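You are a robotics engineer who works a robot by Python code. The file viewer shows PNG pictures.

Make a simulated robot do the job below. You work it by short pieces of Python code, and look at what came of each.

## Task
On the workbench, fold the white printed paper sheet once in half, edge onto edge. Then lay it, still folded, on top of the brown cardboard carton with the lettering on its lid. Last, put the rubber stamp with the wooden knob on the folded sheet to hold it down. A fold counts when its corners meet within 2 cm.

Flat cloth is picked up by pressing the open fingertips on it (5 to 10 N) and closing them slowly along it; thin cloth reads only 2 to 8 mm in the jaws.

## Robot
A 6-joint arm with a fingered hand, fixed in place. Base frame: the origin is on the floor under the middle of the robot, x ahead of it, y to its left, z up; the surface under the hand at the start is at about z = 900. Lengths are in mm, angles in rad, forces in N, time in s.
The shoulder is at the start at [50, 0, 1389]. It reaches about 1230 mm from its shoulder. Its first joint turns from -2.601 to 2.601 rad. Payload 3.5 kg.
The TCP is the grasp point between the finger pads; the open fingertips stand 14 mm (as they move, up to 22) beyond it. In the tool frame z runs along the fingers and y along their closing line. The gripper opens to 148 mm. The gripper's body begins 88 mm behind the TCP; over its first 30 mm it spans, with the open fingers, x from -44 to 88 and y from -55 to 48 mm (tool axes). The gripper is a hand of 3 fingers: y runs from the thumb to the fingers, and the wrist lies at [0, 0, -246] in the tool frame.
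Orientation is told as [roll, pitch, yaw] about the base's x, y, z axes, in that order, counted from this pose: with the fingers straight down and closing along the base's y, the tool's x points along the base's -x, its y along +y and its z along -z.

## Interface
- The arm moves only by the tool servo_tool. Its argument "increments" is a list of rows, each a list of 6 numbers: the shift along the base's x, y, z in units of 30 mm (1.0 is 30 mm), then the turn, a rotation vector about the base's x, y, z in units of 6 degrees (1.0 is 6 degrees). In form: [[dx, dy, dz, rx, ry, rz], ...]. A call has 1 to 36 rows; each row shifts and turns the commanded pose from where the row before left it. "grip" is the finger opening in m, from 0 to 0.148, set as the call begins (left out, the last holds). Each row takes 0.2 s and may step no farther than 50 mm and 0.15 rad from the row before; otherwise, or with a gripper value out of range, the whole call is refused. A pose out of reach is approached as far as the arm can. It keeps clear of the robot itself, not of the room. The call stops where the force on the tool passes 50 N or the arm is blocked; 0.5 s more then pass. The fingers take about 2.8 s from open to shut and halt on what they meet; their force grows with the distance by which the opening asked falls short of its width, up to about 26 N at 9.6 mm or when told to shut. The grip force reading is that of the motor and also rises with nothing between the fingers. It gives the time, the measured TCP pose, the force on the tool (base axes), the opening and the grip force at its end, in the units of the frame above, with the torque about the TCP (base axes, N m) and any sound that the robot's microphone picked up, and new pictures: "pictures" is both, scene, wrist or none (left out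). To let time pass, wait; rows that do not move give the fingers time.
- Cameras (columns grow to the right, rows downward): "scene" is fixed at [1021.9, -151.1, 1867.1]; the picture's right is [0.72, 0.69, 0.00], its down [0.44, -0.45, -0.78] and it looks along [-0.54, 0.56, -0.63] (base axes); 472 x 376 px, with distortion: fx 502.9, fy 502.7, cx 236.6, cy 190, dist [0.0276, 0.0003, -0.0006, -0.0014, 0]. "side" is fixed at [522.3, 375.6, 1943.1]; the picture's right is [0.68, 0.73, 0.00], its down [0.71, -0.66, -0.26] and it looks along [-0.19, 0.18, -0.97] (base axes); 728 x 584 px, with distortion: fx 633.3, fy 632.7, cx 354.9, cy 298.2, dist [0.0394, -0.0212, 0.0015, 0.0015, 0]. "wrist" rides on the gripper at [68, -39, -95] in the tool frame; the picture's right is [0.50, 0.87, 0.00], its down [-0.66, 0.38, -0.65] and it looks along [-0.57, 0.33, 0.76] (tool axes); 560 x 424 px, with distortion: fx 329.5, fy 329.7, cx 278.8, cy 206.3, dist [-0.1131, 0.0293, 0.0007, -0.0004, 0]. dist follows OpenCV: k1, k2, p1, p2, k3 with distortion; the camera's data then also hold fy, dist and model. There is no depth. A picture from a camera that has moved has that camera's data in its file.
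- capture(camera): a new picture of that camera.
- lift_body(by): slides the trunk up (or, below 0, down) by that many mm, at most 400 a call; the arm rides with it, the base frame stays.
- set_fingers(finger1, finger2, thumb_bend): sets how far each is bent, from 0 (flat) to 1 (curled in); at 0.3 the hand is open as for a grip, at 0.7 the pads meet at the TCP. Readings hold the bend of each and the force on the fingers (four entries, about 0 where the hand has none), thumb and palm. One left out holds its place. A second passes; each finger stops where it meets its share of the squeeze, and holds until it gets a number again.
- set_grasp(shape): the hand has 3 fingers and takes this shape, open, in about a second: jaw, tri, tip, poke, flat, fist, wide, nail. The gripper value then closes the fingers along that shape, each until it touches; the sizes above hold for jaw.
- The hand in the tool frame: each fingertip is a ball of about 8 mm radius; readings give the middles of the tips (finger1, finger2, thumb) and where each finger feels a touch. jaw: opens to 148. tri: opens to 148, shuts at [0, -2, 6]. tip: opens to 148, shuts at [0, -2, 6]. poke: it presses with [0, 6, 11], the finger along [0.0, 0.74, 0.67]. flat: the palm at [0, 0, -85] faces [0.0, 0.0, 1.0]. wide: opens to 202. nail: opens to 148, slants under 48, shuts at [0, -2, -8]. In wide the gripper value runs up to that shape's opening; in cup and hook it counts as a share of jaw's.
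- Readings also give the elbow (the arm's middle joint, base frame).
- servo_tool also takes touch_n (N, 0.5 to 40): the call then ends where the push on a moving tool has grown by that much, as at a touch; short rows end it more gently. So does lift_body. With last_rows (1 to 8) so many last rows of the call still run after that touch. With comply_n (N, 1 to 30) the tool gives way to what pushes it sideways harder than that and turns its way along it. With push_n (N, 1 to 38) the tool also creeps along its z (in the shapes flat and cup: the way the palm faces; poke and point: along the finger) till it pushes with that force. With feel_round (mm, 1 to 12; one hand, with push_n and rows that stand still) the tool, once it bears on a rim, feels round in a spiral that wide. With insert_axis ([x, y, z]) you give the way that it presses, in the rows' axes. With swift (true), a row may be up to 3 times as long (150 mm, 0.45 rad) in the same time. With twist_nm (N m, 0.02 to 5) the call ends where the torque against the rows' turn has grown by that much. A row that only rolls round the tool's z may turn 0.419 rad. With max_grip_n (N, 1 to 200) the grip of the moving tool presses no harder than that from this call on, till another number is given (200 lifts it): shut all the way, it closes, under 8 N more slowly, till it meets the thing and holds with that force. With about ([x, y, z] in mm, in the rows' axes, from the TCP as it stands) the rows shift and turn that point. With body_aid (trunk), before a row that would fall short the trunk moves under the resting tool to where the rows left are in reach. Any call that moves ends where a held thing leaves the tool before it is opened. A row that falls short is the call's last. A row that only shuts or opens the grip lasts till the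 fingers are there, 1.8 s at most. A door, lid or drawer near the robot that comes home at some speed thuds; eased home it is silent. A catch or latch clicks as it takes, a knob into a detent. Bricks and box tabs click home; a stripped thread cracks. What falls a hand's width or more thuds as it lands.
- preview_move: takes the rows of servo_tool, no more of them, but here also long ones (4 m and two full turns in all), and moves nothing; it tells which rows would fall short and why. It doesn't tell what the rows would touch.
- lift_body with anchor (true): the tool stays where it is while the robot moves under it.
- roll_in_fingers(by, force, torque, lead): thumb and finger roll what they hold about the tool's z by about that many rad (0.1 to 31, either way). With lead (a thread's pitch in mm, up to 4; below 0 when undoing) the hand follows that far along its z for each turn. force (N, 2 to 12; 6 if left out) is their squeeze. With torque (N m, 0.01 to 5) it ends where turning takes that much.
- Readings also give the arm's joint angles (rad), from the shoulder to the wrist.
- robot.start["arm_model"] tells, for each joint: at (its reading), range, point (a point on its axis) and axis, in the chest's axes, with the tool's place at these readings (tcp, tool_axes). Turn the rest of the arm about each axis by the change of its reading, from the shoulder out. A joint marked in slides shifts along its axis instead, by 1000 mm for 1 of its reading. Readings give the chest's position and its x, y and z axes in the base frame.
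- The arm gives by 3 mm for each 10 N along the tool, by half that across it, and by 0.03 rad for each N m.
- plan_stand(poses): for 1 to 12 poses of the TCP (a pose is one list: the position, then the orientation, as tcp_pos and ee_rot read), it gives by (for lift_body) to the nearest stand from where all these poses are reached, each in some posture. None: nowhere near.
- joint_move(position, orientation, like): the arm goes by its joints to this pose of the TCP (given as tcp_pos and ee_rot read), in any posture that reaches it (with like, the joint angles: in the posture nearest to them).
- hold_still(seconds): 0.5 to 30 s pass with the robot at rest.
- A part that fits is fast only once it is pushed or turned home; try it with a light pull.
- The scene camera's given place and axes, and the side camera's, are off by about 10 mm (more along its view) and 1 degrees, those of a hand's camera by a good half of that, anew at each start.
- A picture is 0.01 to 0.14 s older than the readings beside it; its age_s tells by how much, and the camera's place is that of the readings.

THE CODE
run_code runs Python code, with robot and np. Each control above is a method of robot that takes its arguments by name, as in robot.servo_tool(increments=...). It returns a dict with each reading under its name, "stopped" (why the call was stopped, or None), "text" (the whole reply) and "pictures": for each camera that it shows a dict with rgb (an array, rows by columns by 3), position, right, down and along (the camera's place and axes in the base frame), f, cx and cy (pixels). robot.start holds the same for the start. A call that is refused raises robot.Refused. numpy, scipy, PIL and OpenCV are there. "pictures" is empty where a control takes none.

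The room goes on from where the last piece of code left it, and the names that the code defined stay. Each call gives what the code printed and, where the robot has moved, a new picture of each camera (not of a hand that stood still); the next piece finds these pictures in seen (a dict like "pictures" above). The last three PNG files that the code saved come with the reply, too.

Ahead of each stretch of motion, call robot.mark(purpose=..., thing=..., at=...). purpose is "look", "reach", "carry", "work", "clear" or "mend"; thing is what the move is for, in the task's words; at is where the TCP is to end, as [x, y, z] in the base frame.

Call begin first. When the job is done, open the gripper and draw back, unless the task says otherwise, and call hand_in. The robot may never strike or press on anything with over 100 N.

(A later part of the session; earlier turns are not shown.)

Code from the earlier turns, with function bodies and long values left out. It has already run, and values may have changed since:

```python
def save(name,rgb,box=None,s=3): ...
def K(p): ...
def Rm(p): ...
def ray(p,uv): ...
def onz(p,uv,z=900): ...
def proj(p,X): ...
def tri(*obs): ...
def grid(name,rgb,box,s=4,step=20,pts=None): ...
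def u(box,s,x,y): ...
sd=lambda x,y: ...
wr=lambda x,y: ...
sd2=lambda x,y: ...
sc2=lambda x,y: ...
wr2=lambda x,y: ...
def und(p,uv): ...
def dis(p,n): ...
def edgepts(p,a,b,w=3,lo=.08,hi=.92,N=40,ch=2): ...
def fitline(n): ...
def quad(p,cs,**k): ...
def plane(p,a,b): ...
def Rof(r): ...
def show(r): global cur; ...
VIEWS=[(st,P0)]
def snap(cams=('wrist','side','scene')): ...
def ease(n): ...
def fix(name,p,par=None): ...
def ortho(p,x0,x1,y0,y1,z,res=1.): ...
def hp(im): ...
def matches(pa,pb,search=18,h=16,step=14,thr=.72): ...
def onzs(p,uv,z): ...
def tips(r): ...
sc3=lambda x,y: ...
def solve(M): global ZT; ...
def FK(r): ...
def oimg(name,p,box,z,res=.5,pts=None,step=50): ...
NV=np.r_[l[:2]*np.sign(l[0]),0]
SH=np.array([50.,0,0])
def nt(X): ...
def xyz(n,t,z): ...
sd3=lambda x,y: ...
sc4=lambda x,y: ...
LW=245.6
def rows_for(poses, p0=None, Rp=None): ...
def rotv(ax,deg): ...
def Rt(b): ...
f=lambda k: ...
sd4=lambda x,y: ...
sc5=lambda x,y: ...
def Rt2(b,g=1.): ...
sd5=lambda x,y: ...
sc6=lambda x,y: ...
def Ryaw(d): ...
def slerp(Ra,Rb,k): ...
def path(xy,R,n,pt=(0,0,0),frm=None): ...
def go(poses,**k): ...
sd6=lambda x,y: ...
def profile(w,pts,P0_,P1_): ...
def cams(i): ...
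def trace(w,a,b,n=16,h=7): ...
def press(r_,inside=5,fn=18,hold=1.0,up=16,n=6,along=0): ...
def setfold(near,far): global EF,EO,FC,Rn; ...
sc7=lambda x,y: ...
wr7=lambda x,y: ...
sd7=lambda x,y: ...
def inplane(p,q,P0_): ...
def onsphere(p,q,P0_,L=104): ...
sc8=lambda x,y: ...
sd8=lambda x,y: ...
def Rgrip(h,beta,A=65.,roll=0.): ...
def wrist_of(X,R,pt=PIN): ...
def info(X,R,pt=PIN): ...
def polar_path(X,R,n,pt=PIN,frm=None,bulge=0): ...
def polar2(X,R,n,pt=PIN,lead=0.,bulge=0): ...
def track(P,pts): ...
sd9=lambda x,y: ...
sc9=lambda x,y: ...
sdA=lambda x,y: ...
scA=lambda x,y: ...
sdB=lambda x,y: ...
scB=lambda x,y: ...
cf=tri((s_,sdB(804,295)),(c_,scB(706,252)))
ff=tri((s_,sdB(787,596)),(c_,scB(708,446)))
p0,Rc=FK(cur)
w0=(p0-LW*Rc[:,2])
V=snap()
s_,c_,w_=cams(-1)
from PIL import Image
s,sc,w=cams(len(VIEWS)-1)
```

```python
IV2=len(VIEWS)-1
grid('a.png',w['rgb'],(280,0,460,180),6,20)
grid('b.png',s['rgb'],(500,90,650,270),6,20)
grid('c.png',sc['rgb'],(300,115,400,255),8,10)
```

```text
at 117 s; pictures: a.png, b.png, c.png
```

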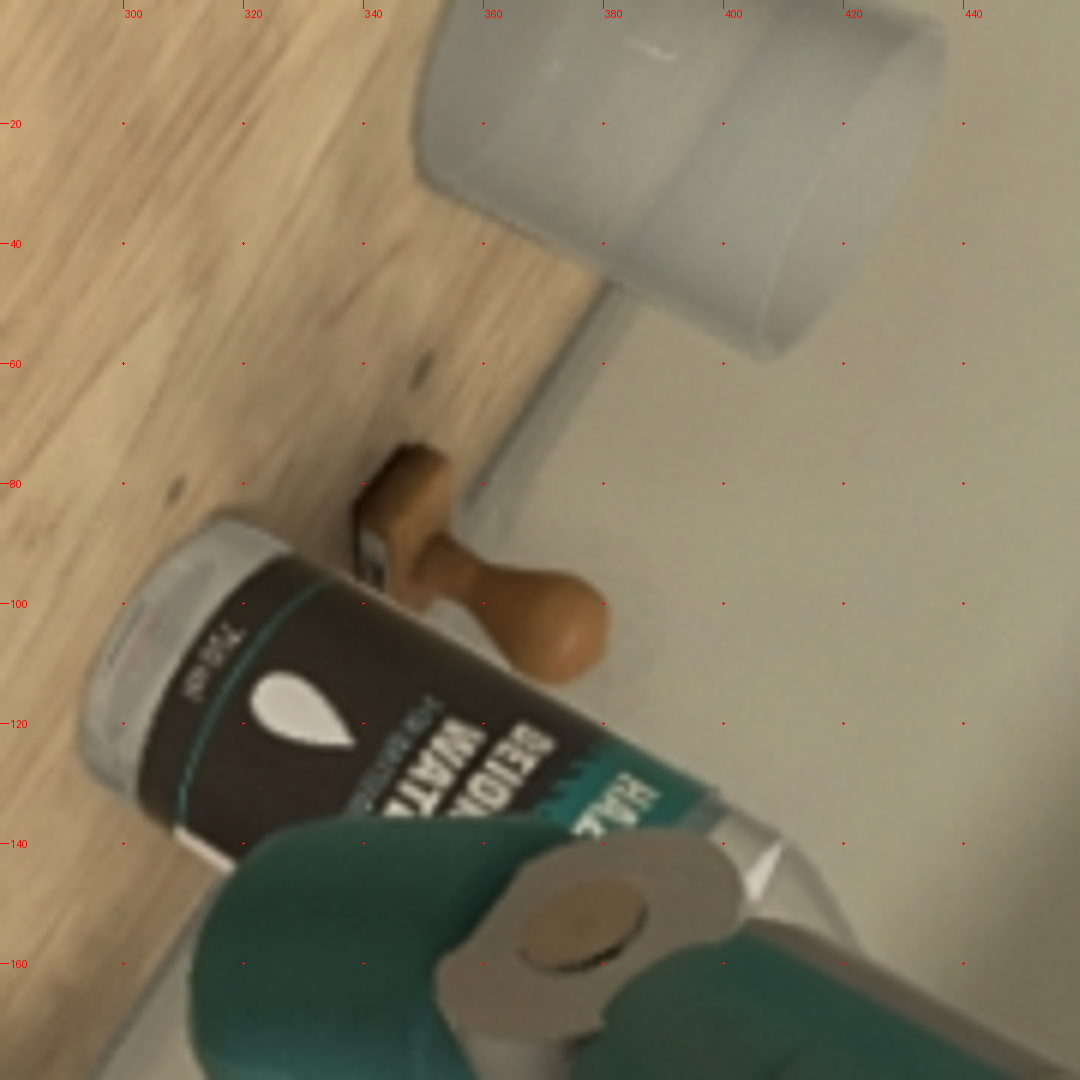

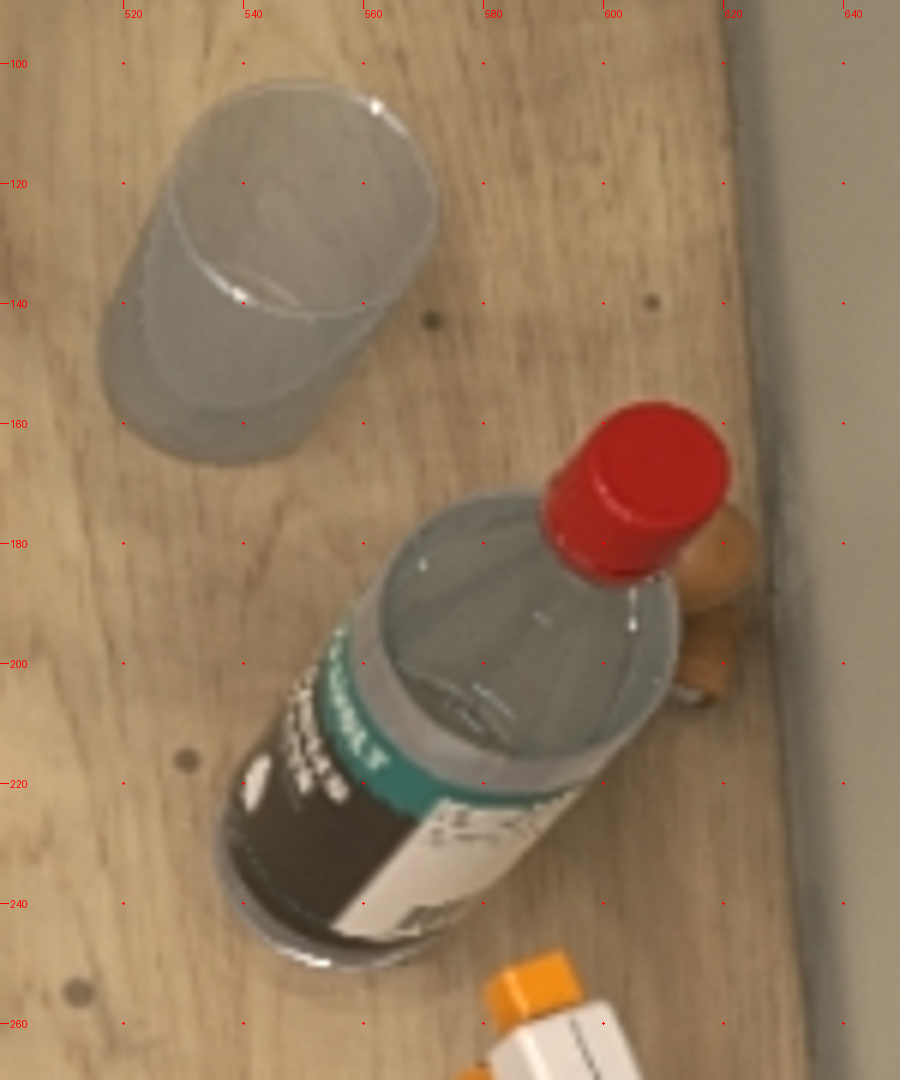

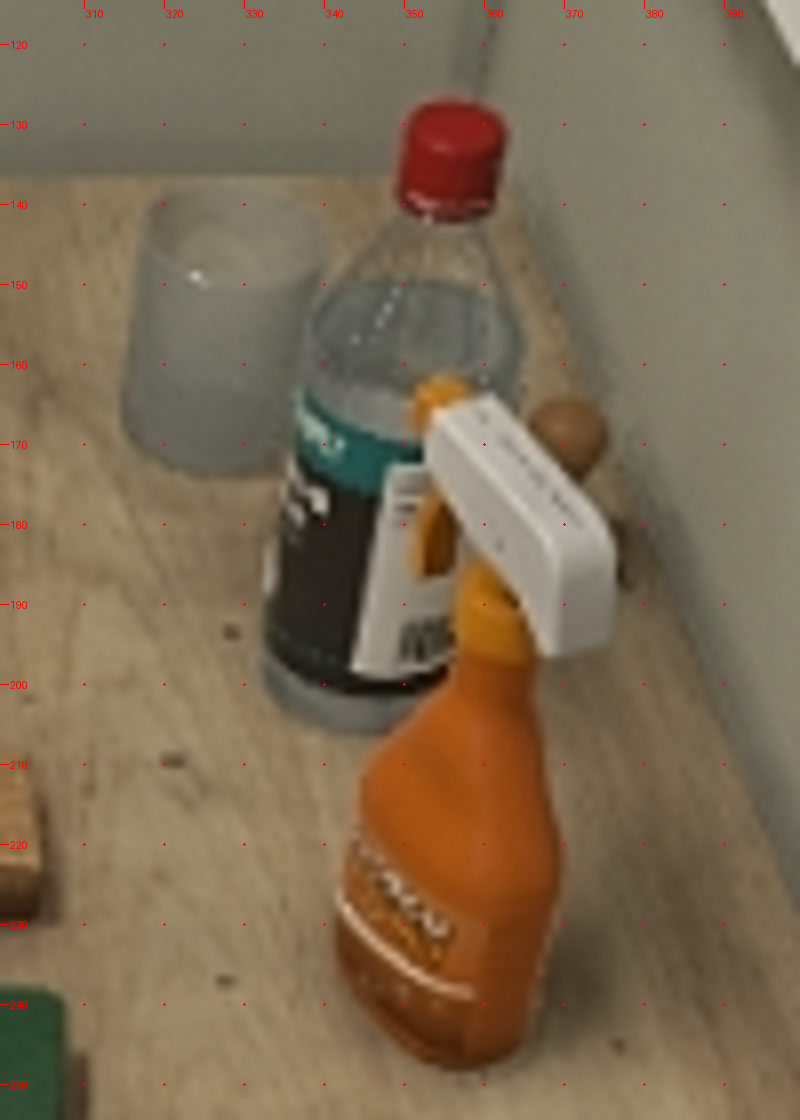

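```python
np.set_printoptions(precision=1,suppress=True)
K1,e=tri((s,(616.6,182.3)),(sc,(370.4,169.2)),(w,(371.8,104.0))); print('knob',K1,nt(K1),e)
K2,e=tri((s,(616.6,182.3)),(sc,(370.4,169.2))); print('knob fixed',K2,nt(K2),e)
print('knob dia', 18.3/329.5*np.linalg.norm(K1-w['position']), 18/633*np.linalg.norm(K1-s['position']),10.2/503*np.linalg.norm(K1-sc['position']))
C,e=tri((s,(609.8,167.0)),(sc,(356.4,130.4))); print('cap',C,nt(C),e)
G,e=tri((s,(550.4,122.5)),(sc,(329.0,143.5))); print('glass',G,nt(G),e)
# stamp base corners from wrist
for uv in [(347,73.5),(338.3,83.5),(339.3,94)]:
    print(nt(onz(w,uv,900)))
for uv in [(351,74.5),(355,78),(343.5,89),(346,99.5),(350,101)]:
    print('top',nt(onz(w,uv,920)))
print('side base', [nt(onz(s,uv,z)) for uv,z in [((617.5,207.5),900),((620,204),920),((622.5,191),920)]])
print('bottle base', [nt(onz(s,uv,900)) for uv in [(535.5,231),(557,251),(541,244),(570,248)]])
print('glass base', [nt(onz(s,uv,900)) for uv in [(516,148),(537,167),(522,161),(551,162)]])
print('table far edge',[nt(onz(s,uv,900)) for uv in [(619,90),(625,160),(628,200),(633,265)]], [nt(onz(w,uv,900)) for uv in [(381,47),(357,82),(295,178)]])
# spray
for a,b,c in [((588,252),(354.5,163),(380,257)),((607,318),(372,190),(340,292))]:
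    print('spray',[nt(x) if i==0 else x for i,x in enumerate(tri((s,a),(sc,b),(w,c)))])
print('left edge', [nt(onz(s,uv,900)) for uv in [(280,56),(618,65)]])
```

```text
knob [ 483.6 1032.7  958.9] [1031.5  436.4  958.9] [2.5, 1.0, 2.3]
knob fixed [ 485.4 1028.5  962.2] [1029.9  432.1  962.2] [0.9, 0.9]
knob dia 33.33271153548764 33.81645795939676 32.23602395669279
cap [ 472.5  915.9 1145.7] [ 942.   360.6 1145.7] [0.8, 0.8]
glass [ 339.6 1011.3  996.6] [913.5 521.7 996.6] [0.1, 0.1]
[1009.4  458.7  900. ]
[1000.5  434.9  900. ]
[1031.1  426.7  900. ]
top [976. 451. 920.]
top [1000.2  455.6  920. ]
top [982.7 427.  920. ]
top [1020.2  421.8  920. ]
top [1042.5  427.4  920. ]
side base [array([1056.1,  414.9,  900. ]), array([1052.2,  412.3,  920. ]), array([1058.4,  437.5,  920. ])]
bottle base [array([909.4, 364.5, 900. ]), array([945.1, 328.2, 900. ]), array([917.9, 340.3, 900. ]), array([968. , 334.7, 900. ])]
glass base [array([880.4, 527.3, 900. ]), array([917.2, 490. , 900. ]), array([890.5, 501.2, 900. ]), array([942.9, 501. , 900. ])]
table far edge [array([1076.6,  655.9,  900. ]), array([1076.6,  509.6,  900. ]), array([1075.7,  430.1,  900. ]), array([1074.3,  307.2,  900. ])] [array([1082.6,  551.7,  900. ]), array([1075.5,  471.2,  900. ]), array([1073.8,  255. ,  900. ])]
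spray [array([ 916.6,  247. , 1117. ]), [2.1, 2.1, 1.1]]
spray [array([ 945. ,  162.2, 1098.3]), [5.9, 0.6, 5.4]]
left edge [array([434.1, 707.6, 900. ]), array([1078.7,  710.6,  900. ])]
at 117 s; pictures: none, as the robot has not moved
```

```python
Rn=Ryaw(-10); Xn=xyz(541,371,954.5)
robot.mark(purpose='reach',thing='folded paper sheet',at=[float(v) for v in Xn])
P=path(Xn[:2],Rn,11)
# check the lowest fingertip on the way
zw=FK(cur)[0][2]-LW*FK(cur)[1][2,2]
ft=np.array(cur['fingertips'])
for xy,pt,R in P:
    p=np.r_[xy,zw+LW*R[2,2]]; T=p+ft@R.T; print(nt(p),round(T[:,2].min()-10,1), info(p,R,np.zeros(3))[1:])
go(P)
print(nt(tips(cur)))
```

```text
[ 574.6  293.9 1066.5] 1027.7 (459, 41)
[ 571.9  299.9 1054.2] 1016.6 (471, 45)
[ 568.6  307.5 1040. ] 1004.0 (487, 49)
[ 564.8  316.2 1025.3] 991.4 (506, 55)
[ 560.8  325.6 1011.6] 980.2 (529, 61)
[ 556.6  335.2 1000. ] 971.4 (554, 67)
[552.5 344.5 991.1] 965.6 (579, 73)
[548.7 353.2 985.2] 962.7 (604, 79)
[545.4 360.8 981.9] 962.2 (626, 83)
[542.8 366.9 980.6] 963.1 (644, 87)
[541.  371.  980.3] 964.1 (656, 90)
{'stopped': None, 't': 119.8, 'tcp_pos': [178.0, 641.6, 978.5], 'ee_rot': [-0.002, -0.003, -0.17], 'ft_force': [0.0, -0.3, 0.5], 'ft_torque': [0.03, -0.03, 0.0], 'opening': 34.4, 'grip_force': 0.0, 'bend': [0.62, 0.42, 0.56], 'finger forces': [0.0, 0.1, 0.0, 0.1, 0.1, 0.0], 'fingertips': [[19.8, 11.9, 6.2], [-51.9, 30.0, 5.9], [0.5, -33.6, 6.0]], 'joint angles': [-1.375, 0.0, 0.106, 0.106, -0.003, -1.573, -0.026], "joints allow a turn about the tool's z of": [2.967, -2.967], 'chest position': [-1.1, -0.8, 1225.3]}
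[[537.7 392.9 972.2]
 [594.4 345.5 972.7]
 [512.2 350.5 972.6]]
at 120 s; pictures: scene, wrist, side
```

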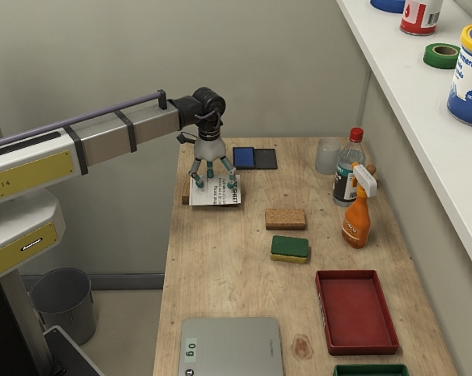

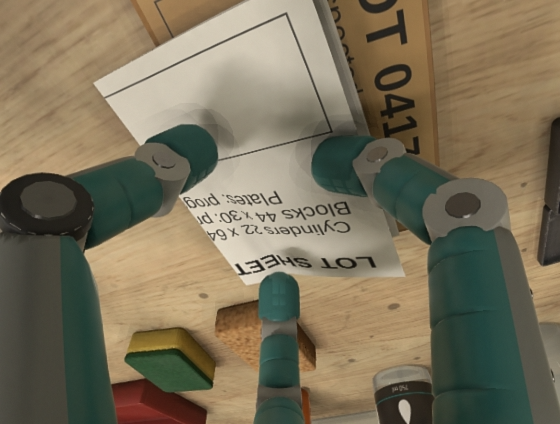

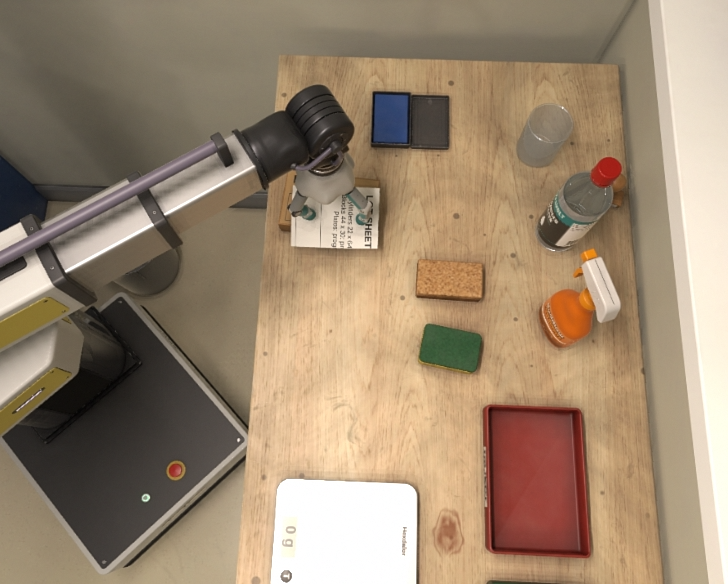

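```python
r=show(robot.lift_body(by=-25,touch_n=2.0))
snap(); s,sc,w=cams(len(VIEWS)-1)
grid('a.png',s['rgb'],(260,150,410,270),7,20)
grid('b.png',sc['rgb'],(170,140,260,220),10,10)
Image.fromarray(w['rgb']).resize((1120,848),Image.LANCZOS).save('c.png')
```

```text
{'stopped': None, 't': 121.9, 'tcp_pos': [177.2, 643.3, 954.1], 'ee_rot': [0.0, -0.003, -0.17], 'ft_force': [-0.8, 0.2, 0.1], 'ft_torque': [-0.01, 0.0, -0.01], 'opening': 34.4, 'grip_force': 0.0, 'bend': [0.62, 0.42, 0.56], 'finger forces': [0.1, 0.0, 0.0, 0.0, 0.0, 0.0], 'fingertips': [[19.8, 11.9, 6.2], [-51.9, 30.0, 5.9], [0.5, -33.6, 6.0]], 'joint angles': [-1.375, 0.0, 0.108, 0.108, -0.003, -1.571, -0.026], 'chest position': [-0.1, 0.5, 1199.5]}
at 122 s; pictures: scene, wrist, side, a.png, b.png, c.png
```

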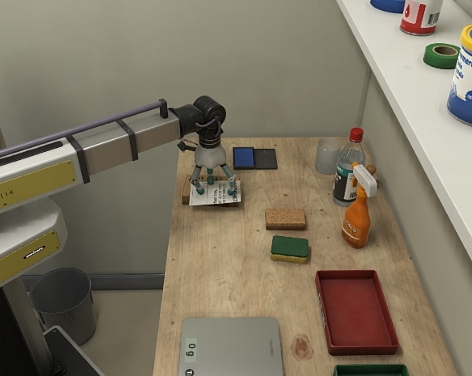

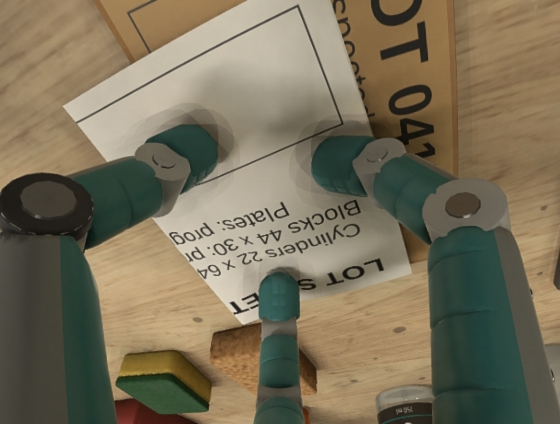

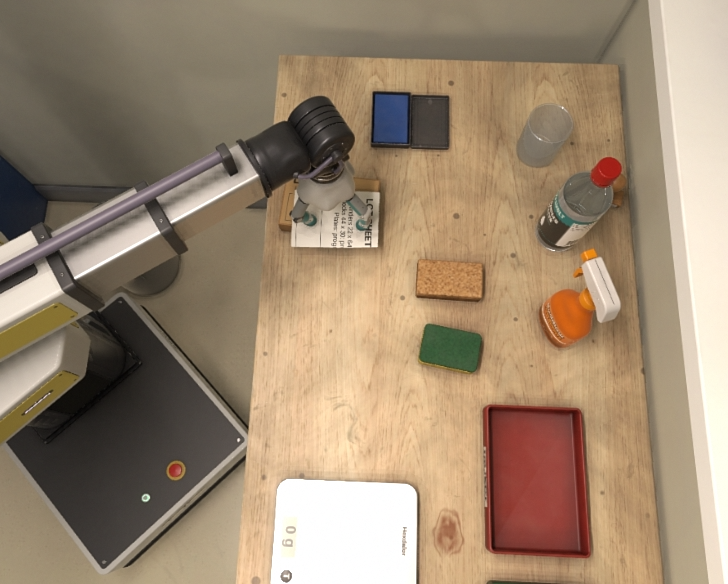

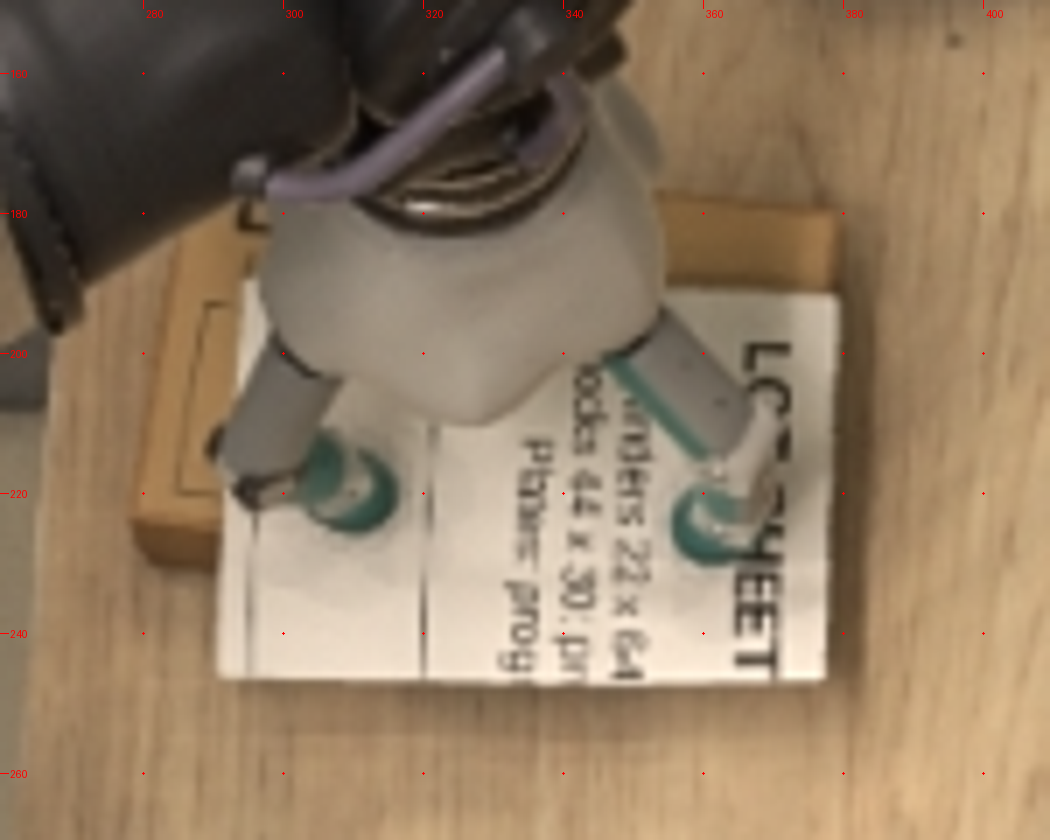

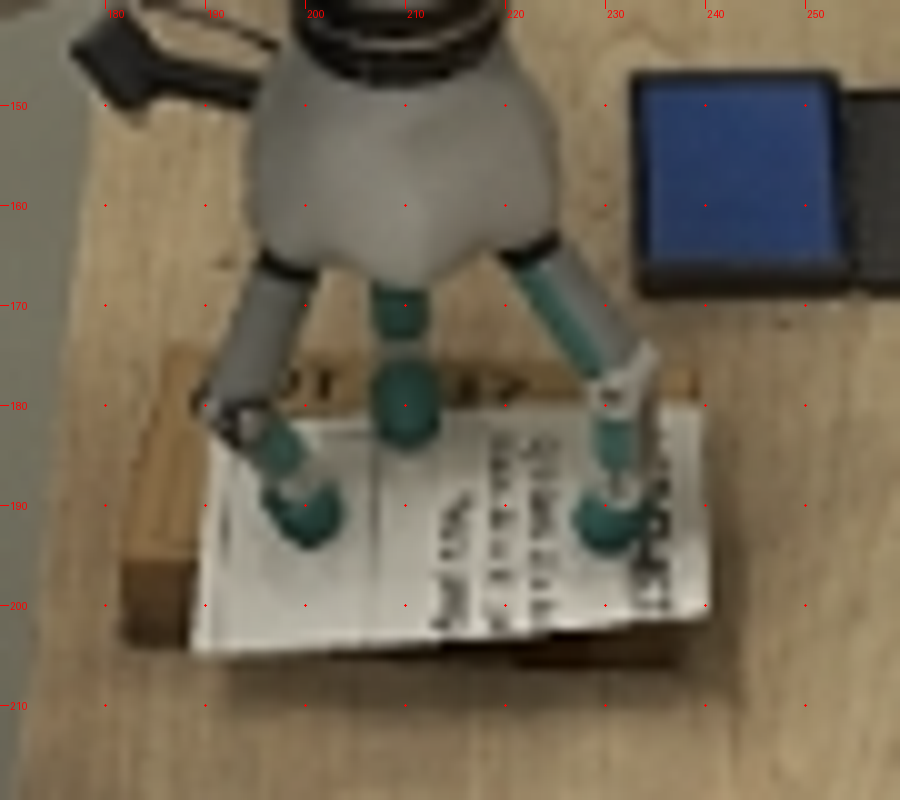

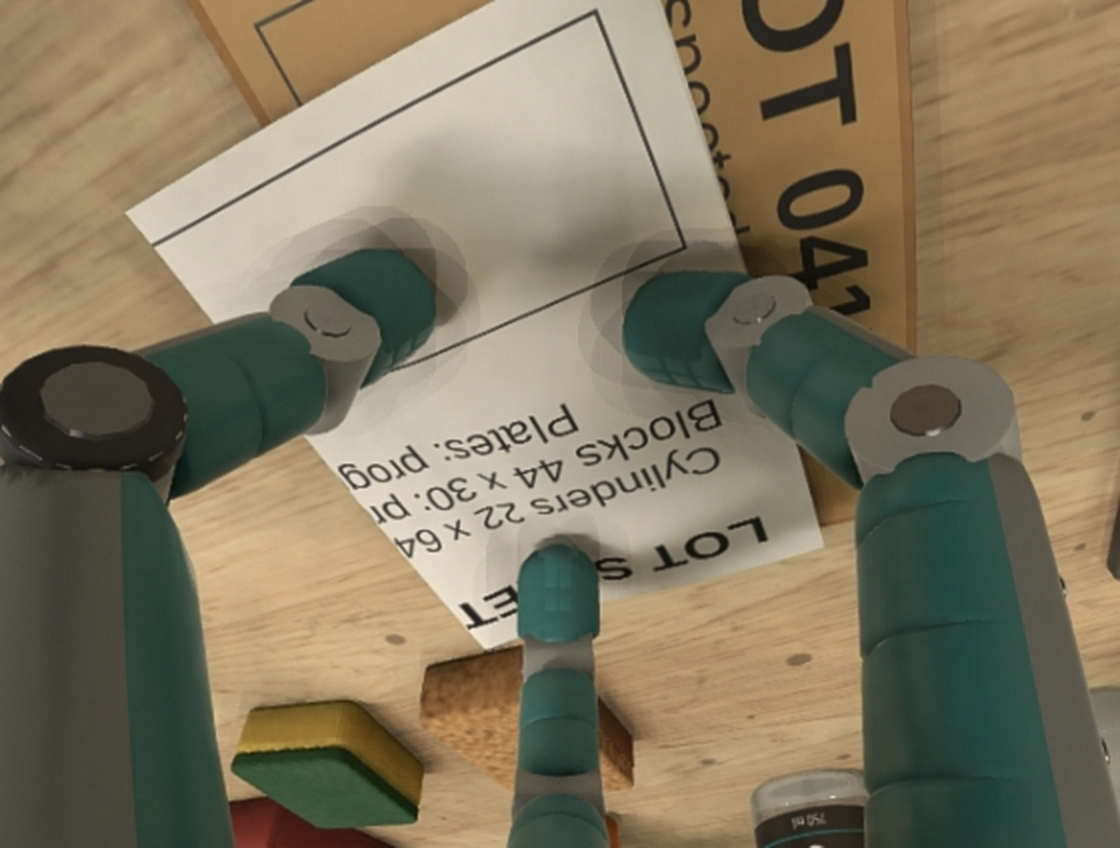

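```python
cs=np.array([nt(onz(s,uv,z)) for uv,z in [((290.6,246.5),937),((377.6,247),942),((379.6,191.3),940),((294.3,189.3),939)]]); print(cs)
c0=cs.mean(0); d=(cs[1]+cs[2]-cs[0]-cs[3]); yaw=np.degrees(np.arctan2(d[1],d[0])); print(c0,yaw)
p0,Rc=FK(cur)
pt=Rc.T@(xyz(c0[0],c0[1],p0[2])-p0)
R1=rotv([0,0,1],-5.3-yaw)@Rc
P=path(xyz(547,389,0)[:2],R1,7,pt=pt)
end=xyz(547,389,p0[2])-R1@pt
robot.mark(purpose='carry',thing='folded paper sheet',at=[float(v) for v in end])
go(P)
snap(); s,sc,w=cams(len(VIEWS)-1)
grid('a.png',s['rgb'],(260,150,410,270),7,20)
grid('b.png',sc['rgb'],(170,140,260,220),10,10)
Image.fromarray(w['rgb']).resize((1120,848),Image.LANCZOS).save('c.png')
```

```text
[[483.5 305.2 937. ]
 [630.6 308.  942. ]
 [631.4 411.8 940. ]
 [483.4 410.4 939. ]]
[557.2 358.9 939.5] 0.814257854662949
{'stopped': None, 't': 124.2, 'tcp_pos': [147.9, 658.6, 954.1], 'ee_rot': [0.003, 0.001, -0.273], 'ft_force': [0.8, 1.0, 0.6], 'ft_torque': [0.0, -0.02, 0.0], 'opening': 34.4, 'grip_force': 0.1, 'bend': [0.62, 0.42, 0.56], 'finger forces': [0.0, 0.1, 0.0, 0.0, 0.0, 0.1], 'fingertips': [[19.8, 11.9, 6.2], [-51.9, 30.0, 5.9], [0.5, -33.6, 6.0]], 'joint angles': [-1.421, 0.0, 0.113, 0.113, 0.002, -1.567, 0.124], "joints allow a turn about the tool's z of": [2.793, -3.142], 'chest position': [-0.1, 0.5, 1199.6]}
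at 124 s; pictures: scene, wrist, side, a.png, b.png, c.png
```

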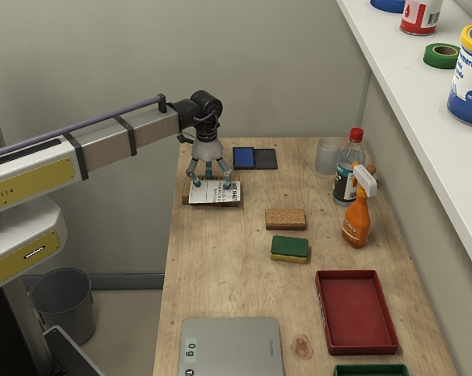

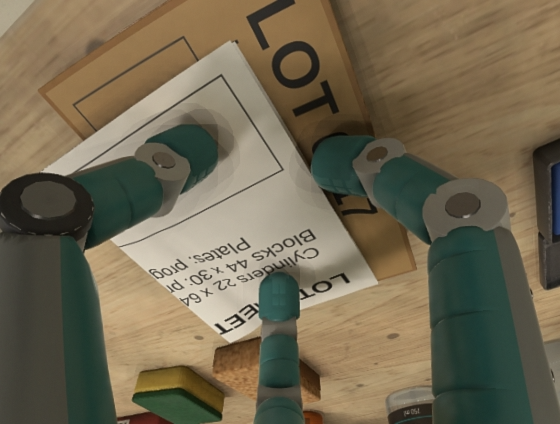

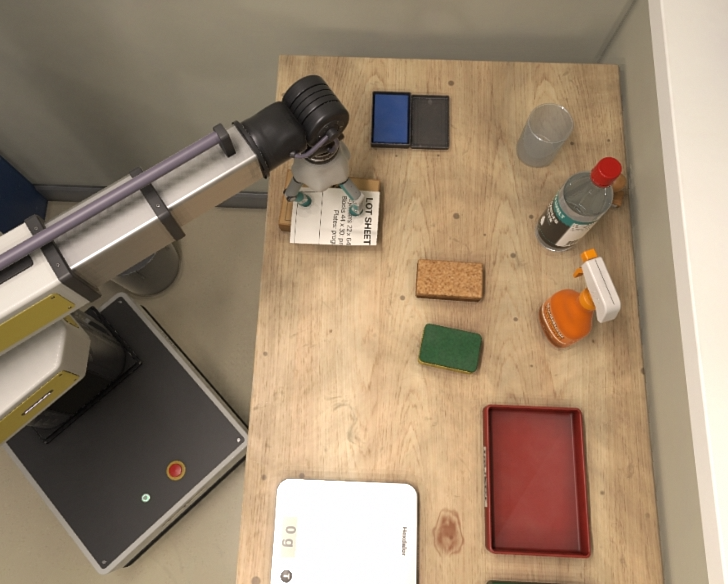

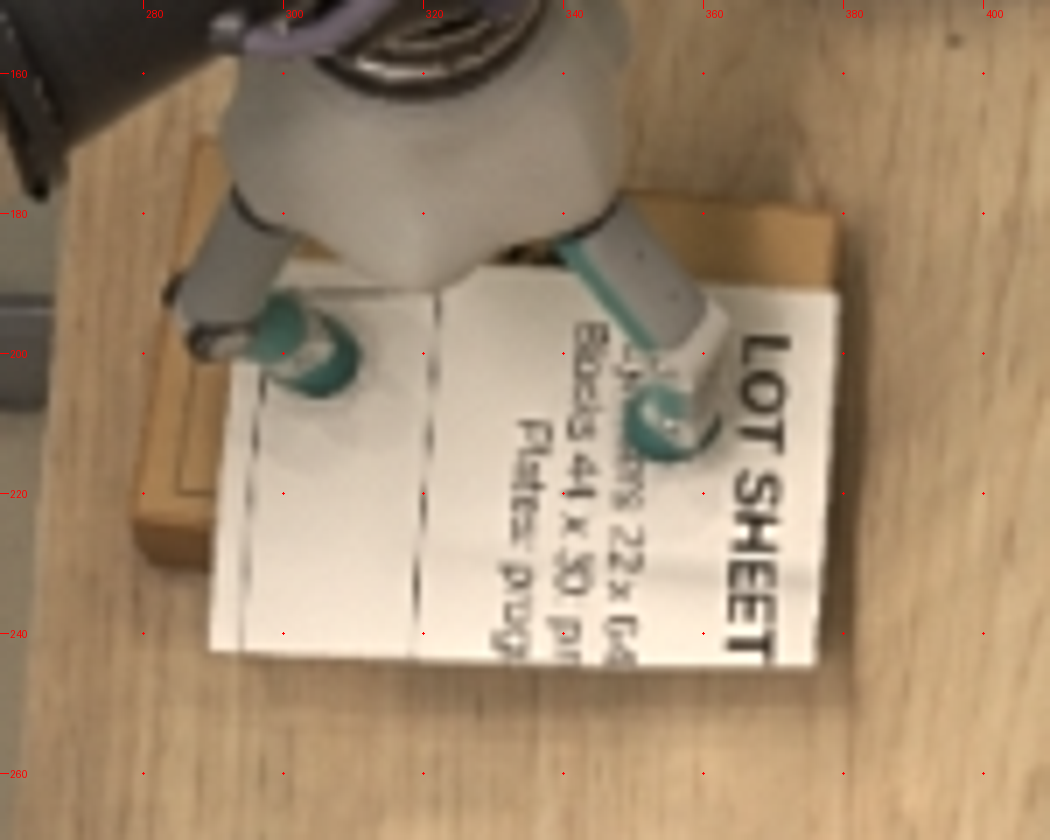

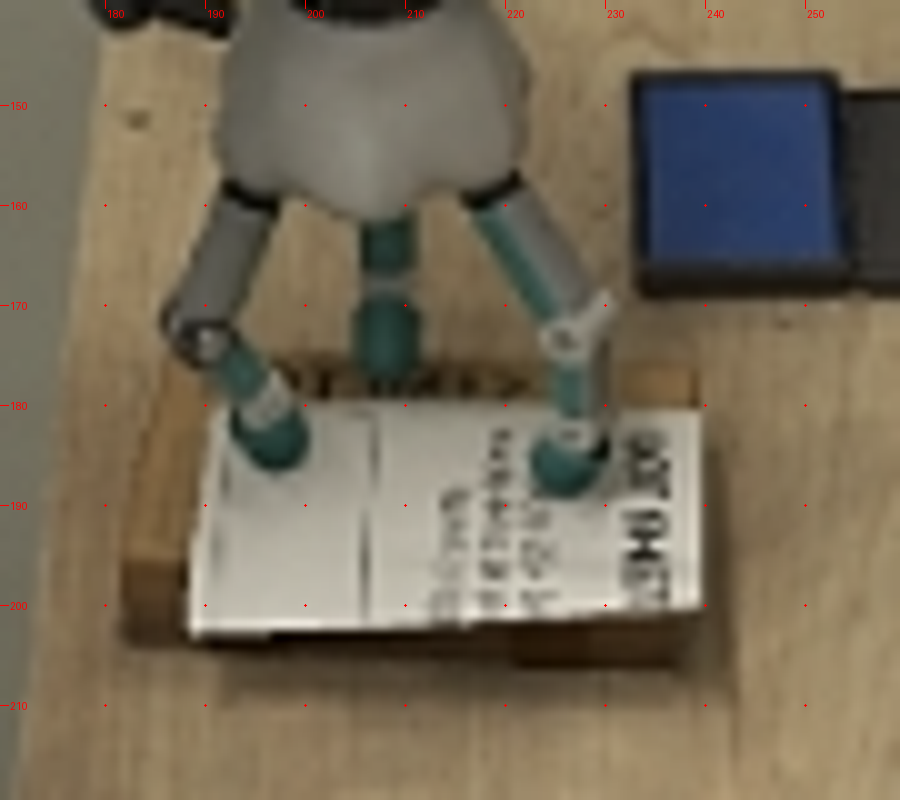

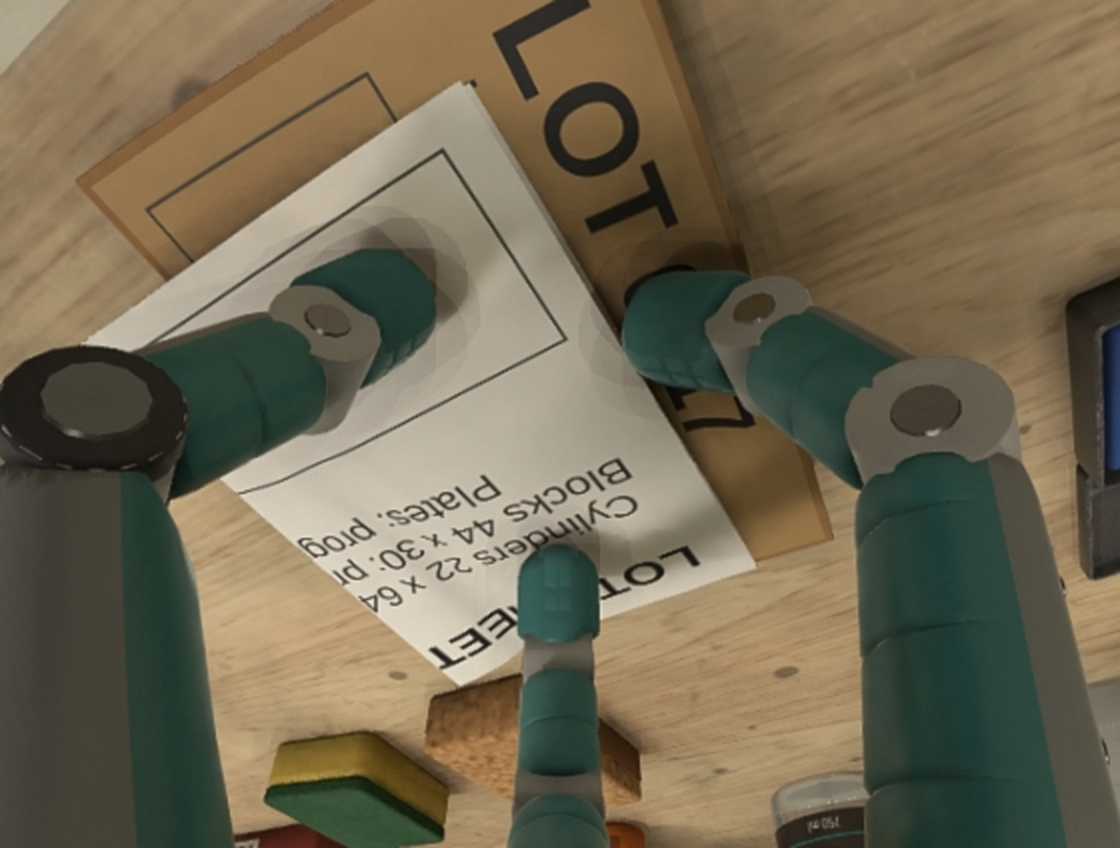

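```python
cs=np.array([nt(onz(s,uv,z)) for uv,z in [((289.3,242.5),937),((376.3,244.6),942),((379.5,191.0),940)]]); print(cs)
ft=np.array(cur['fingertips']); HK=(ft[1]+ft[2])/2
Rp=Rgrip(84.7,25,A=39.5)
X=xyz(553,292,936)
print(info(X,Rp,HK), nt(X+(ft-HK)@Rp.T))
robot.mark(purpose='mend',thing='folded paper sheet',at=[float(v) for v in X-Rp@HK])
show(robot.lift_body(by=18))
go(path(X[:2],Rp,8,pt=HK))
print(nt(tips(cur)))
snap(); s,sc,w=cams(len(VIEWS)-1)
grid('a.png',s['rgb'],(260,150,410,290),7,20)
grid('b.png',sc['rgb'],(170,140,260,230),10,10)
Image.fromarray(w['rgb']).resize((1120,848),Image.LANCZOS).save('c.png')
```

```text
[[480.9 312.4 937. ]
 [628.3 312.2 942. ]
 [631.2 412.4 940. ]]
(array([ 530. ,  206.5, 1172.8]), 569, 79) [[538.4 333.3 954.3]
 [594.  288.2 936. ]
 [512.  295.8 936. ]]
{'stopped': 'the held thing left the tool; the commanded pose is now the measured one', 't': 125.4, 'tcp_pos': [149.3, 659.1, 972.8], 'ee_rot': [0.003, 0.001, -0.273], 'ft_force': [0.6, 0.1, -0.1], 'ft_torque': [-0.02, 0.03, 0.0], 'opening': 34.4, 'grip_force': 0.1, 'bend': [0.62, 0.42, 0.56], 'finger forces': [0.1, 0.0, 0.1, 0.0, 0.0, 0.0], 'fingertips': [[19.8, 11.9, 6.2], [-51.9, 30.0, 5.9], [0.5, -33.6, 6.0]], 'joint angles': [-1.421, 0.0, 0.113, 0.113, 0.002, -1.567, 0.124], 'chest position': [-0.1, 0.9, 1219.6]}
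{'stopped': None, 't': 127.4, 'tcp_pos': [219.6, 597.8, 997.3], 'ee_rot': [0.29, 0.332, -0.155], 'ft_force': [-0.7, 0.0, 0.2], 'ft_torque': [0.0, -0.02, 0.0], 'opening': 34.4, 'grip_force': 0.0, 'bend': [0.62, 0.42, 0.56], 'finger forces': [0.0, 0.1, 0.0, 0.1, 0.0, 0.0], 'fingertips': [[19.8, 11.9, 6.2], [-51.9, 30.0, 5.9], [0.5, -33.6, 6.0]], 'joint angles': [-1.143, 0.0, 0.063, 0.063, 0.396, -1.379, -0.264], "joints allow a turn about the tool's z of": [3.142, -2.618], 'chest position': [-0.1, 0.8, 1219.7]}
[[ 537.7  333.  1001.4]
 [ 593.2  287.7  983.1]
 [ 511.2  295.6  982.9]]
at 128 s; pictures: scene, wrist, side, a.png, b.png, c.png
```

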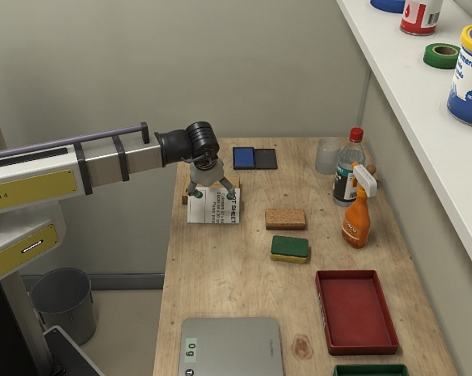

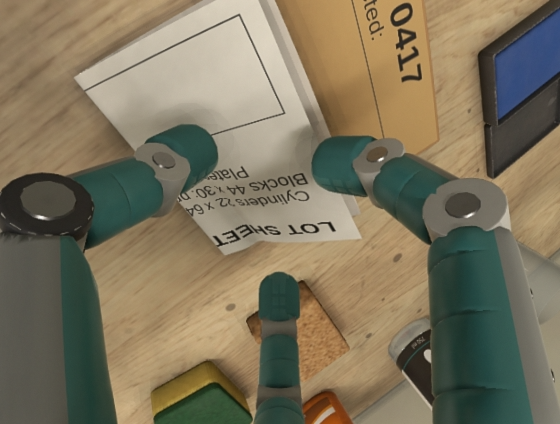

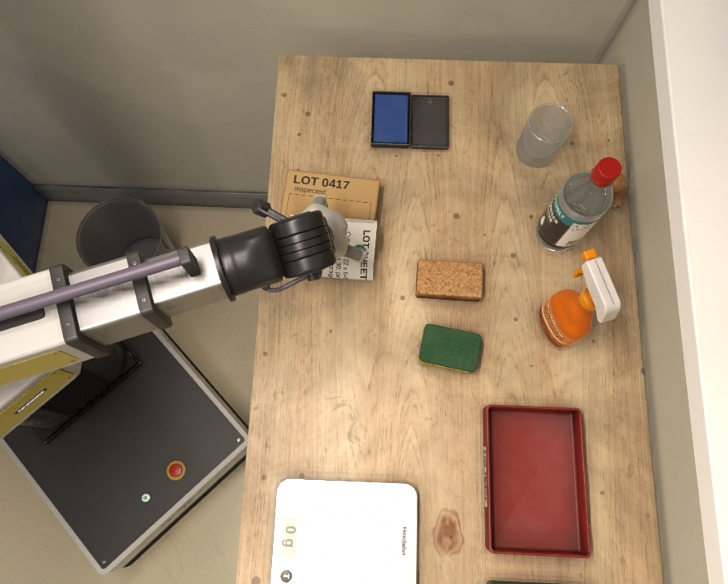

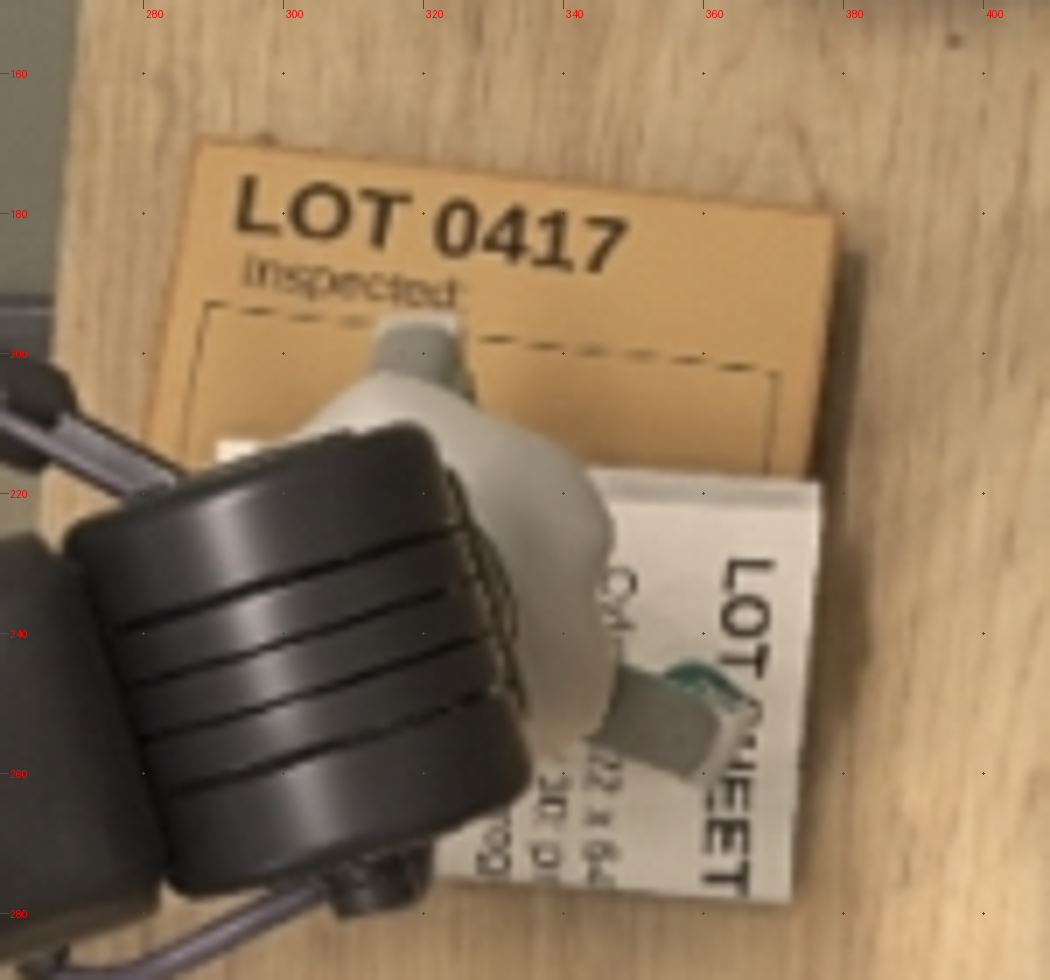

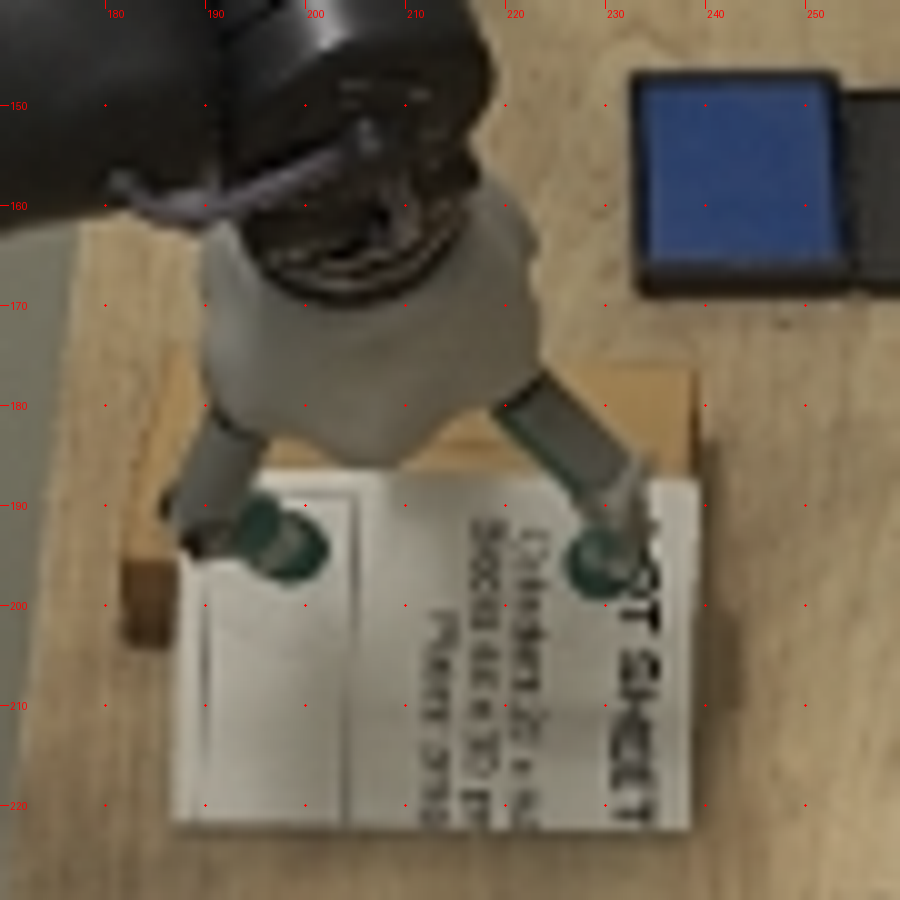

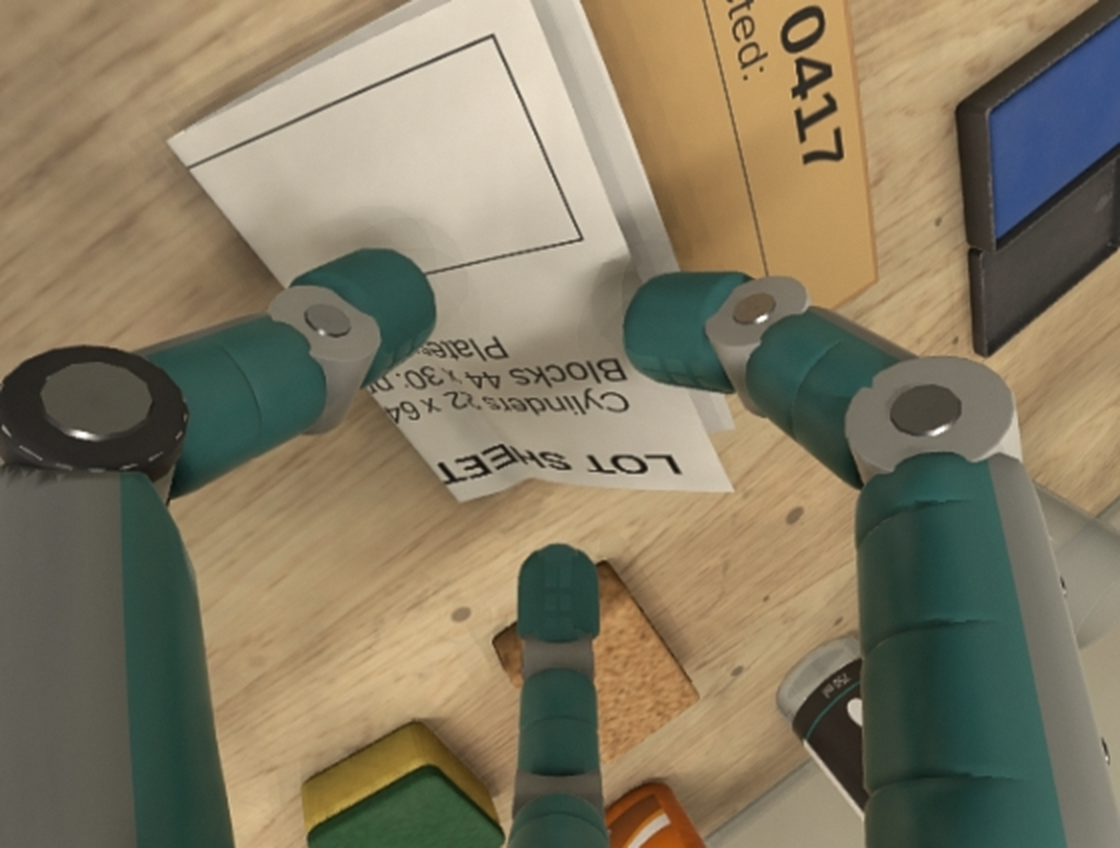

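```python
IV3=len(VIEWS)-1
def T(*o):
    X,e=tri(*o); return nt(X),e
print('fold +n',T((s,(372.4,278.3)),(sc,(238.6,222.4)),(w,(229.5,250.5))))
print('fold -n',T((sc,(186.6,221.9)),(w,(83.5,71.0))))
print('top +n',T((s,(376.7,221.5)),(sc,(239.4,187.6)),(w,(366.3,245.5))))
print('top +n',T((sc,(239.4,187.6)),(w,(366.3,245.5))))
print('bot +n',T((s,(376.8,218.5)),(w,(366.7,214.5))))
print('-n corner side', nt(onz(s,(290.5,212.5),950)), nt(onz(s,(290.5,212.5),965)))
grid('a.png',w['rgb'],(70,0,400,270),3.5,20)
```

```text
fold +n (array([624.2, 266. , 899.7]), [0.3, 0.5, 0.6])
fold -n (array([476.1, 272.1, 898.5]), [0.7, 0.7])
top +n (array([627.7, 341.7, 967.9]), [1.5, 1.2, 0.8])
top +n (array([628.2, 340.9, 967.8]), [0.6, 0.6])
bot +n (array([627.7, 356.6, 949.2]), [0.1, 0.1])
-n corner side [480.9 361.8 950. ] [482.7 355.2 965. ]
at 128 s; pictures: a.png
```

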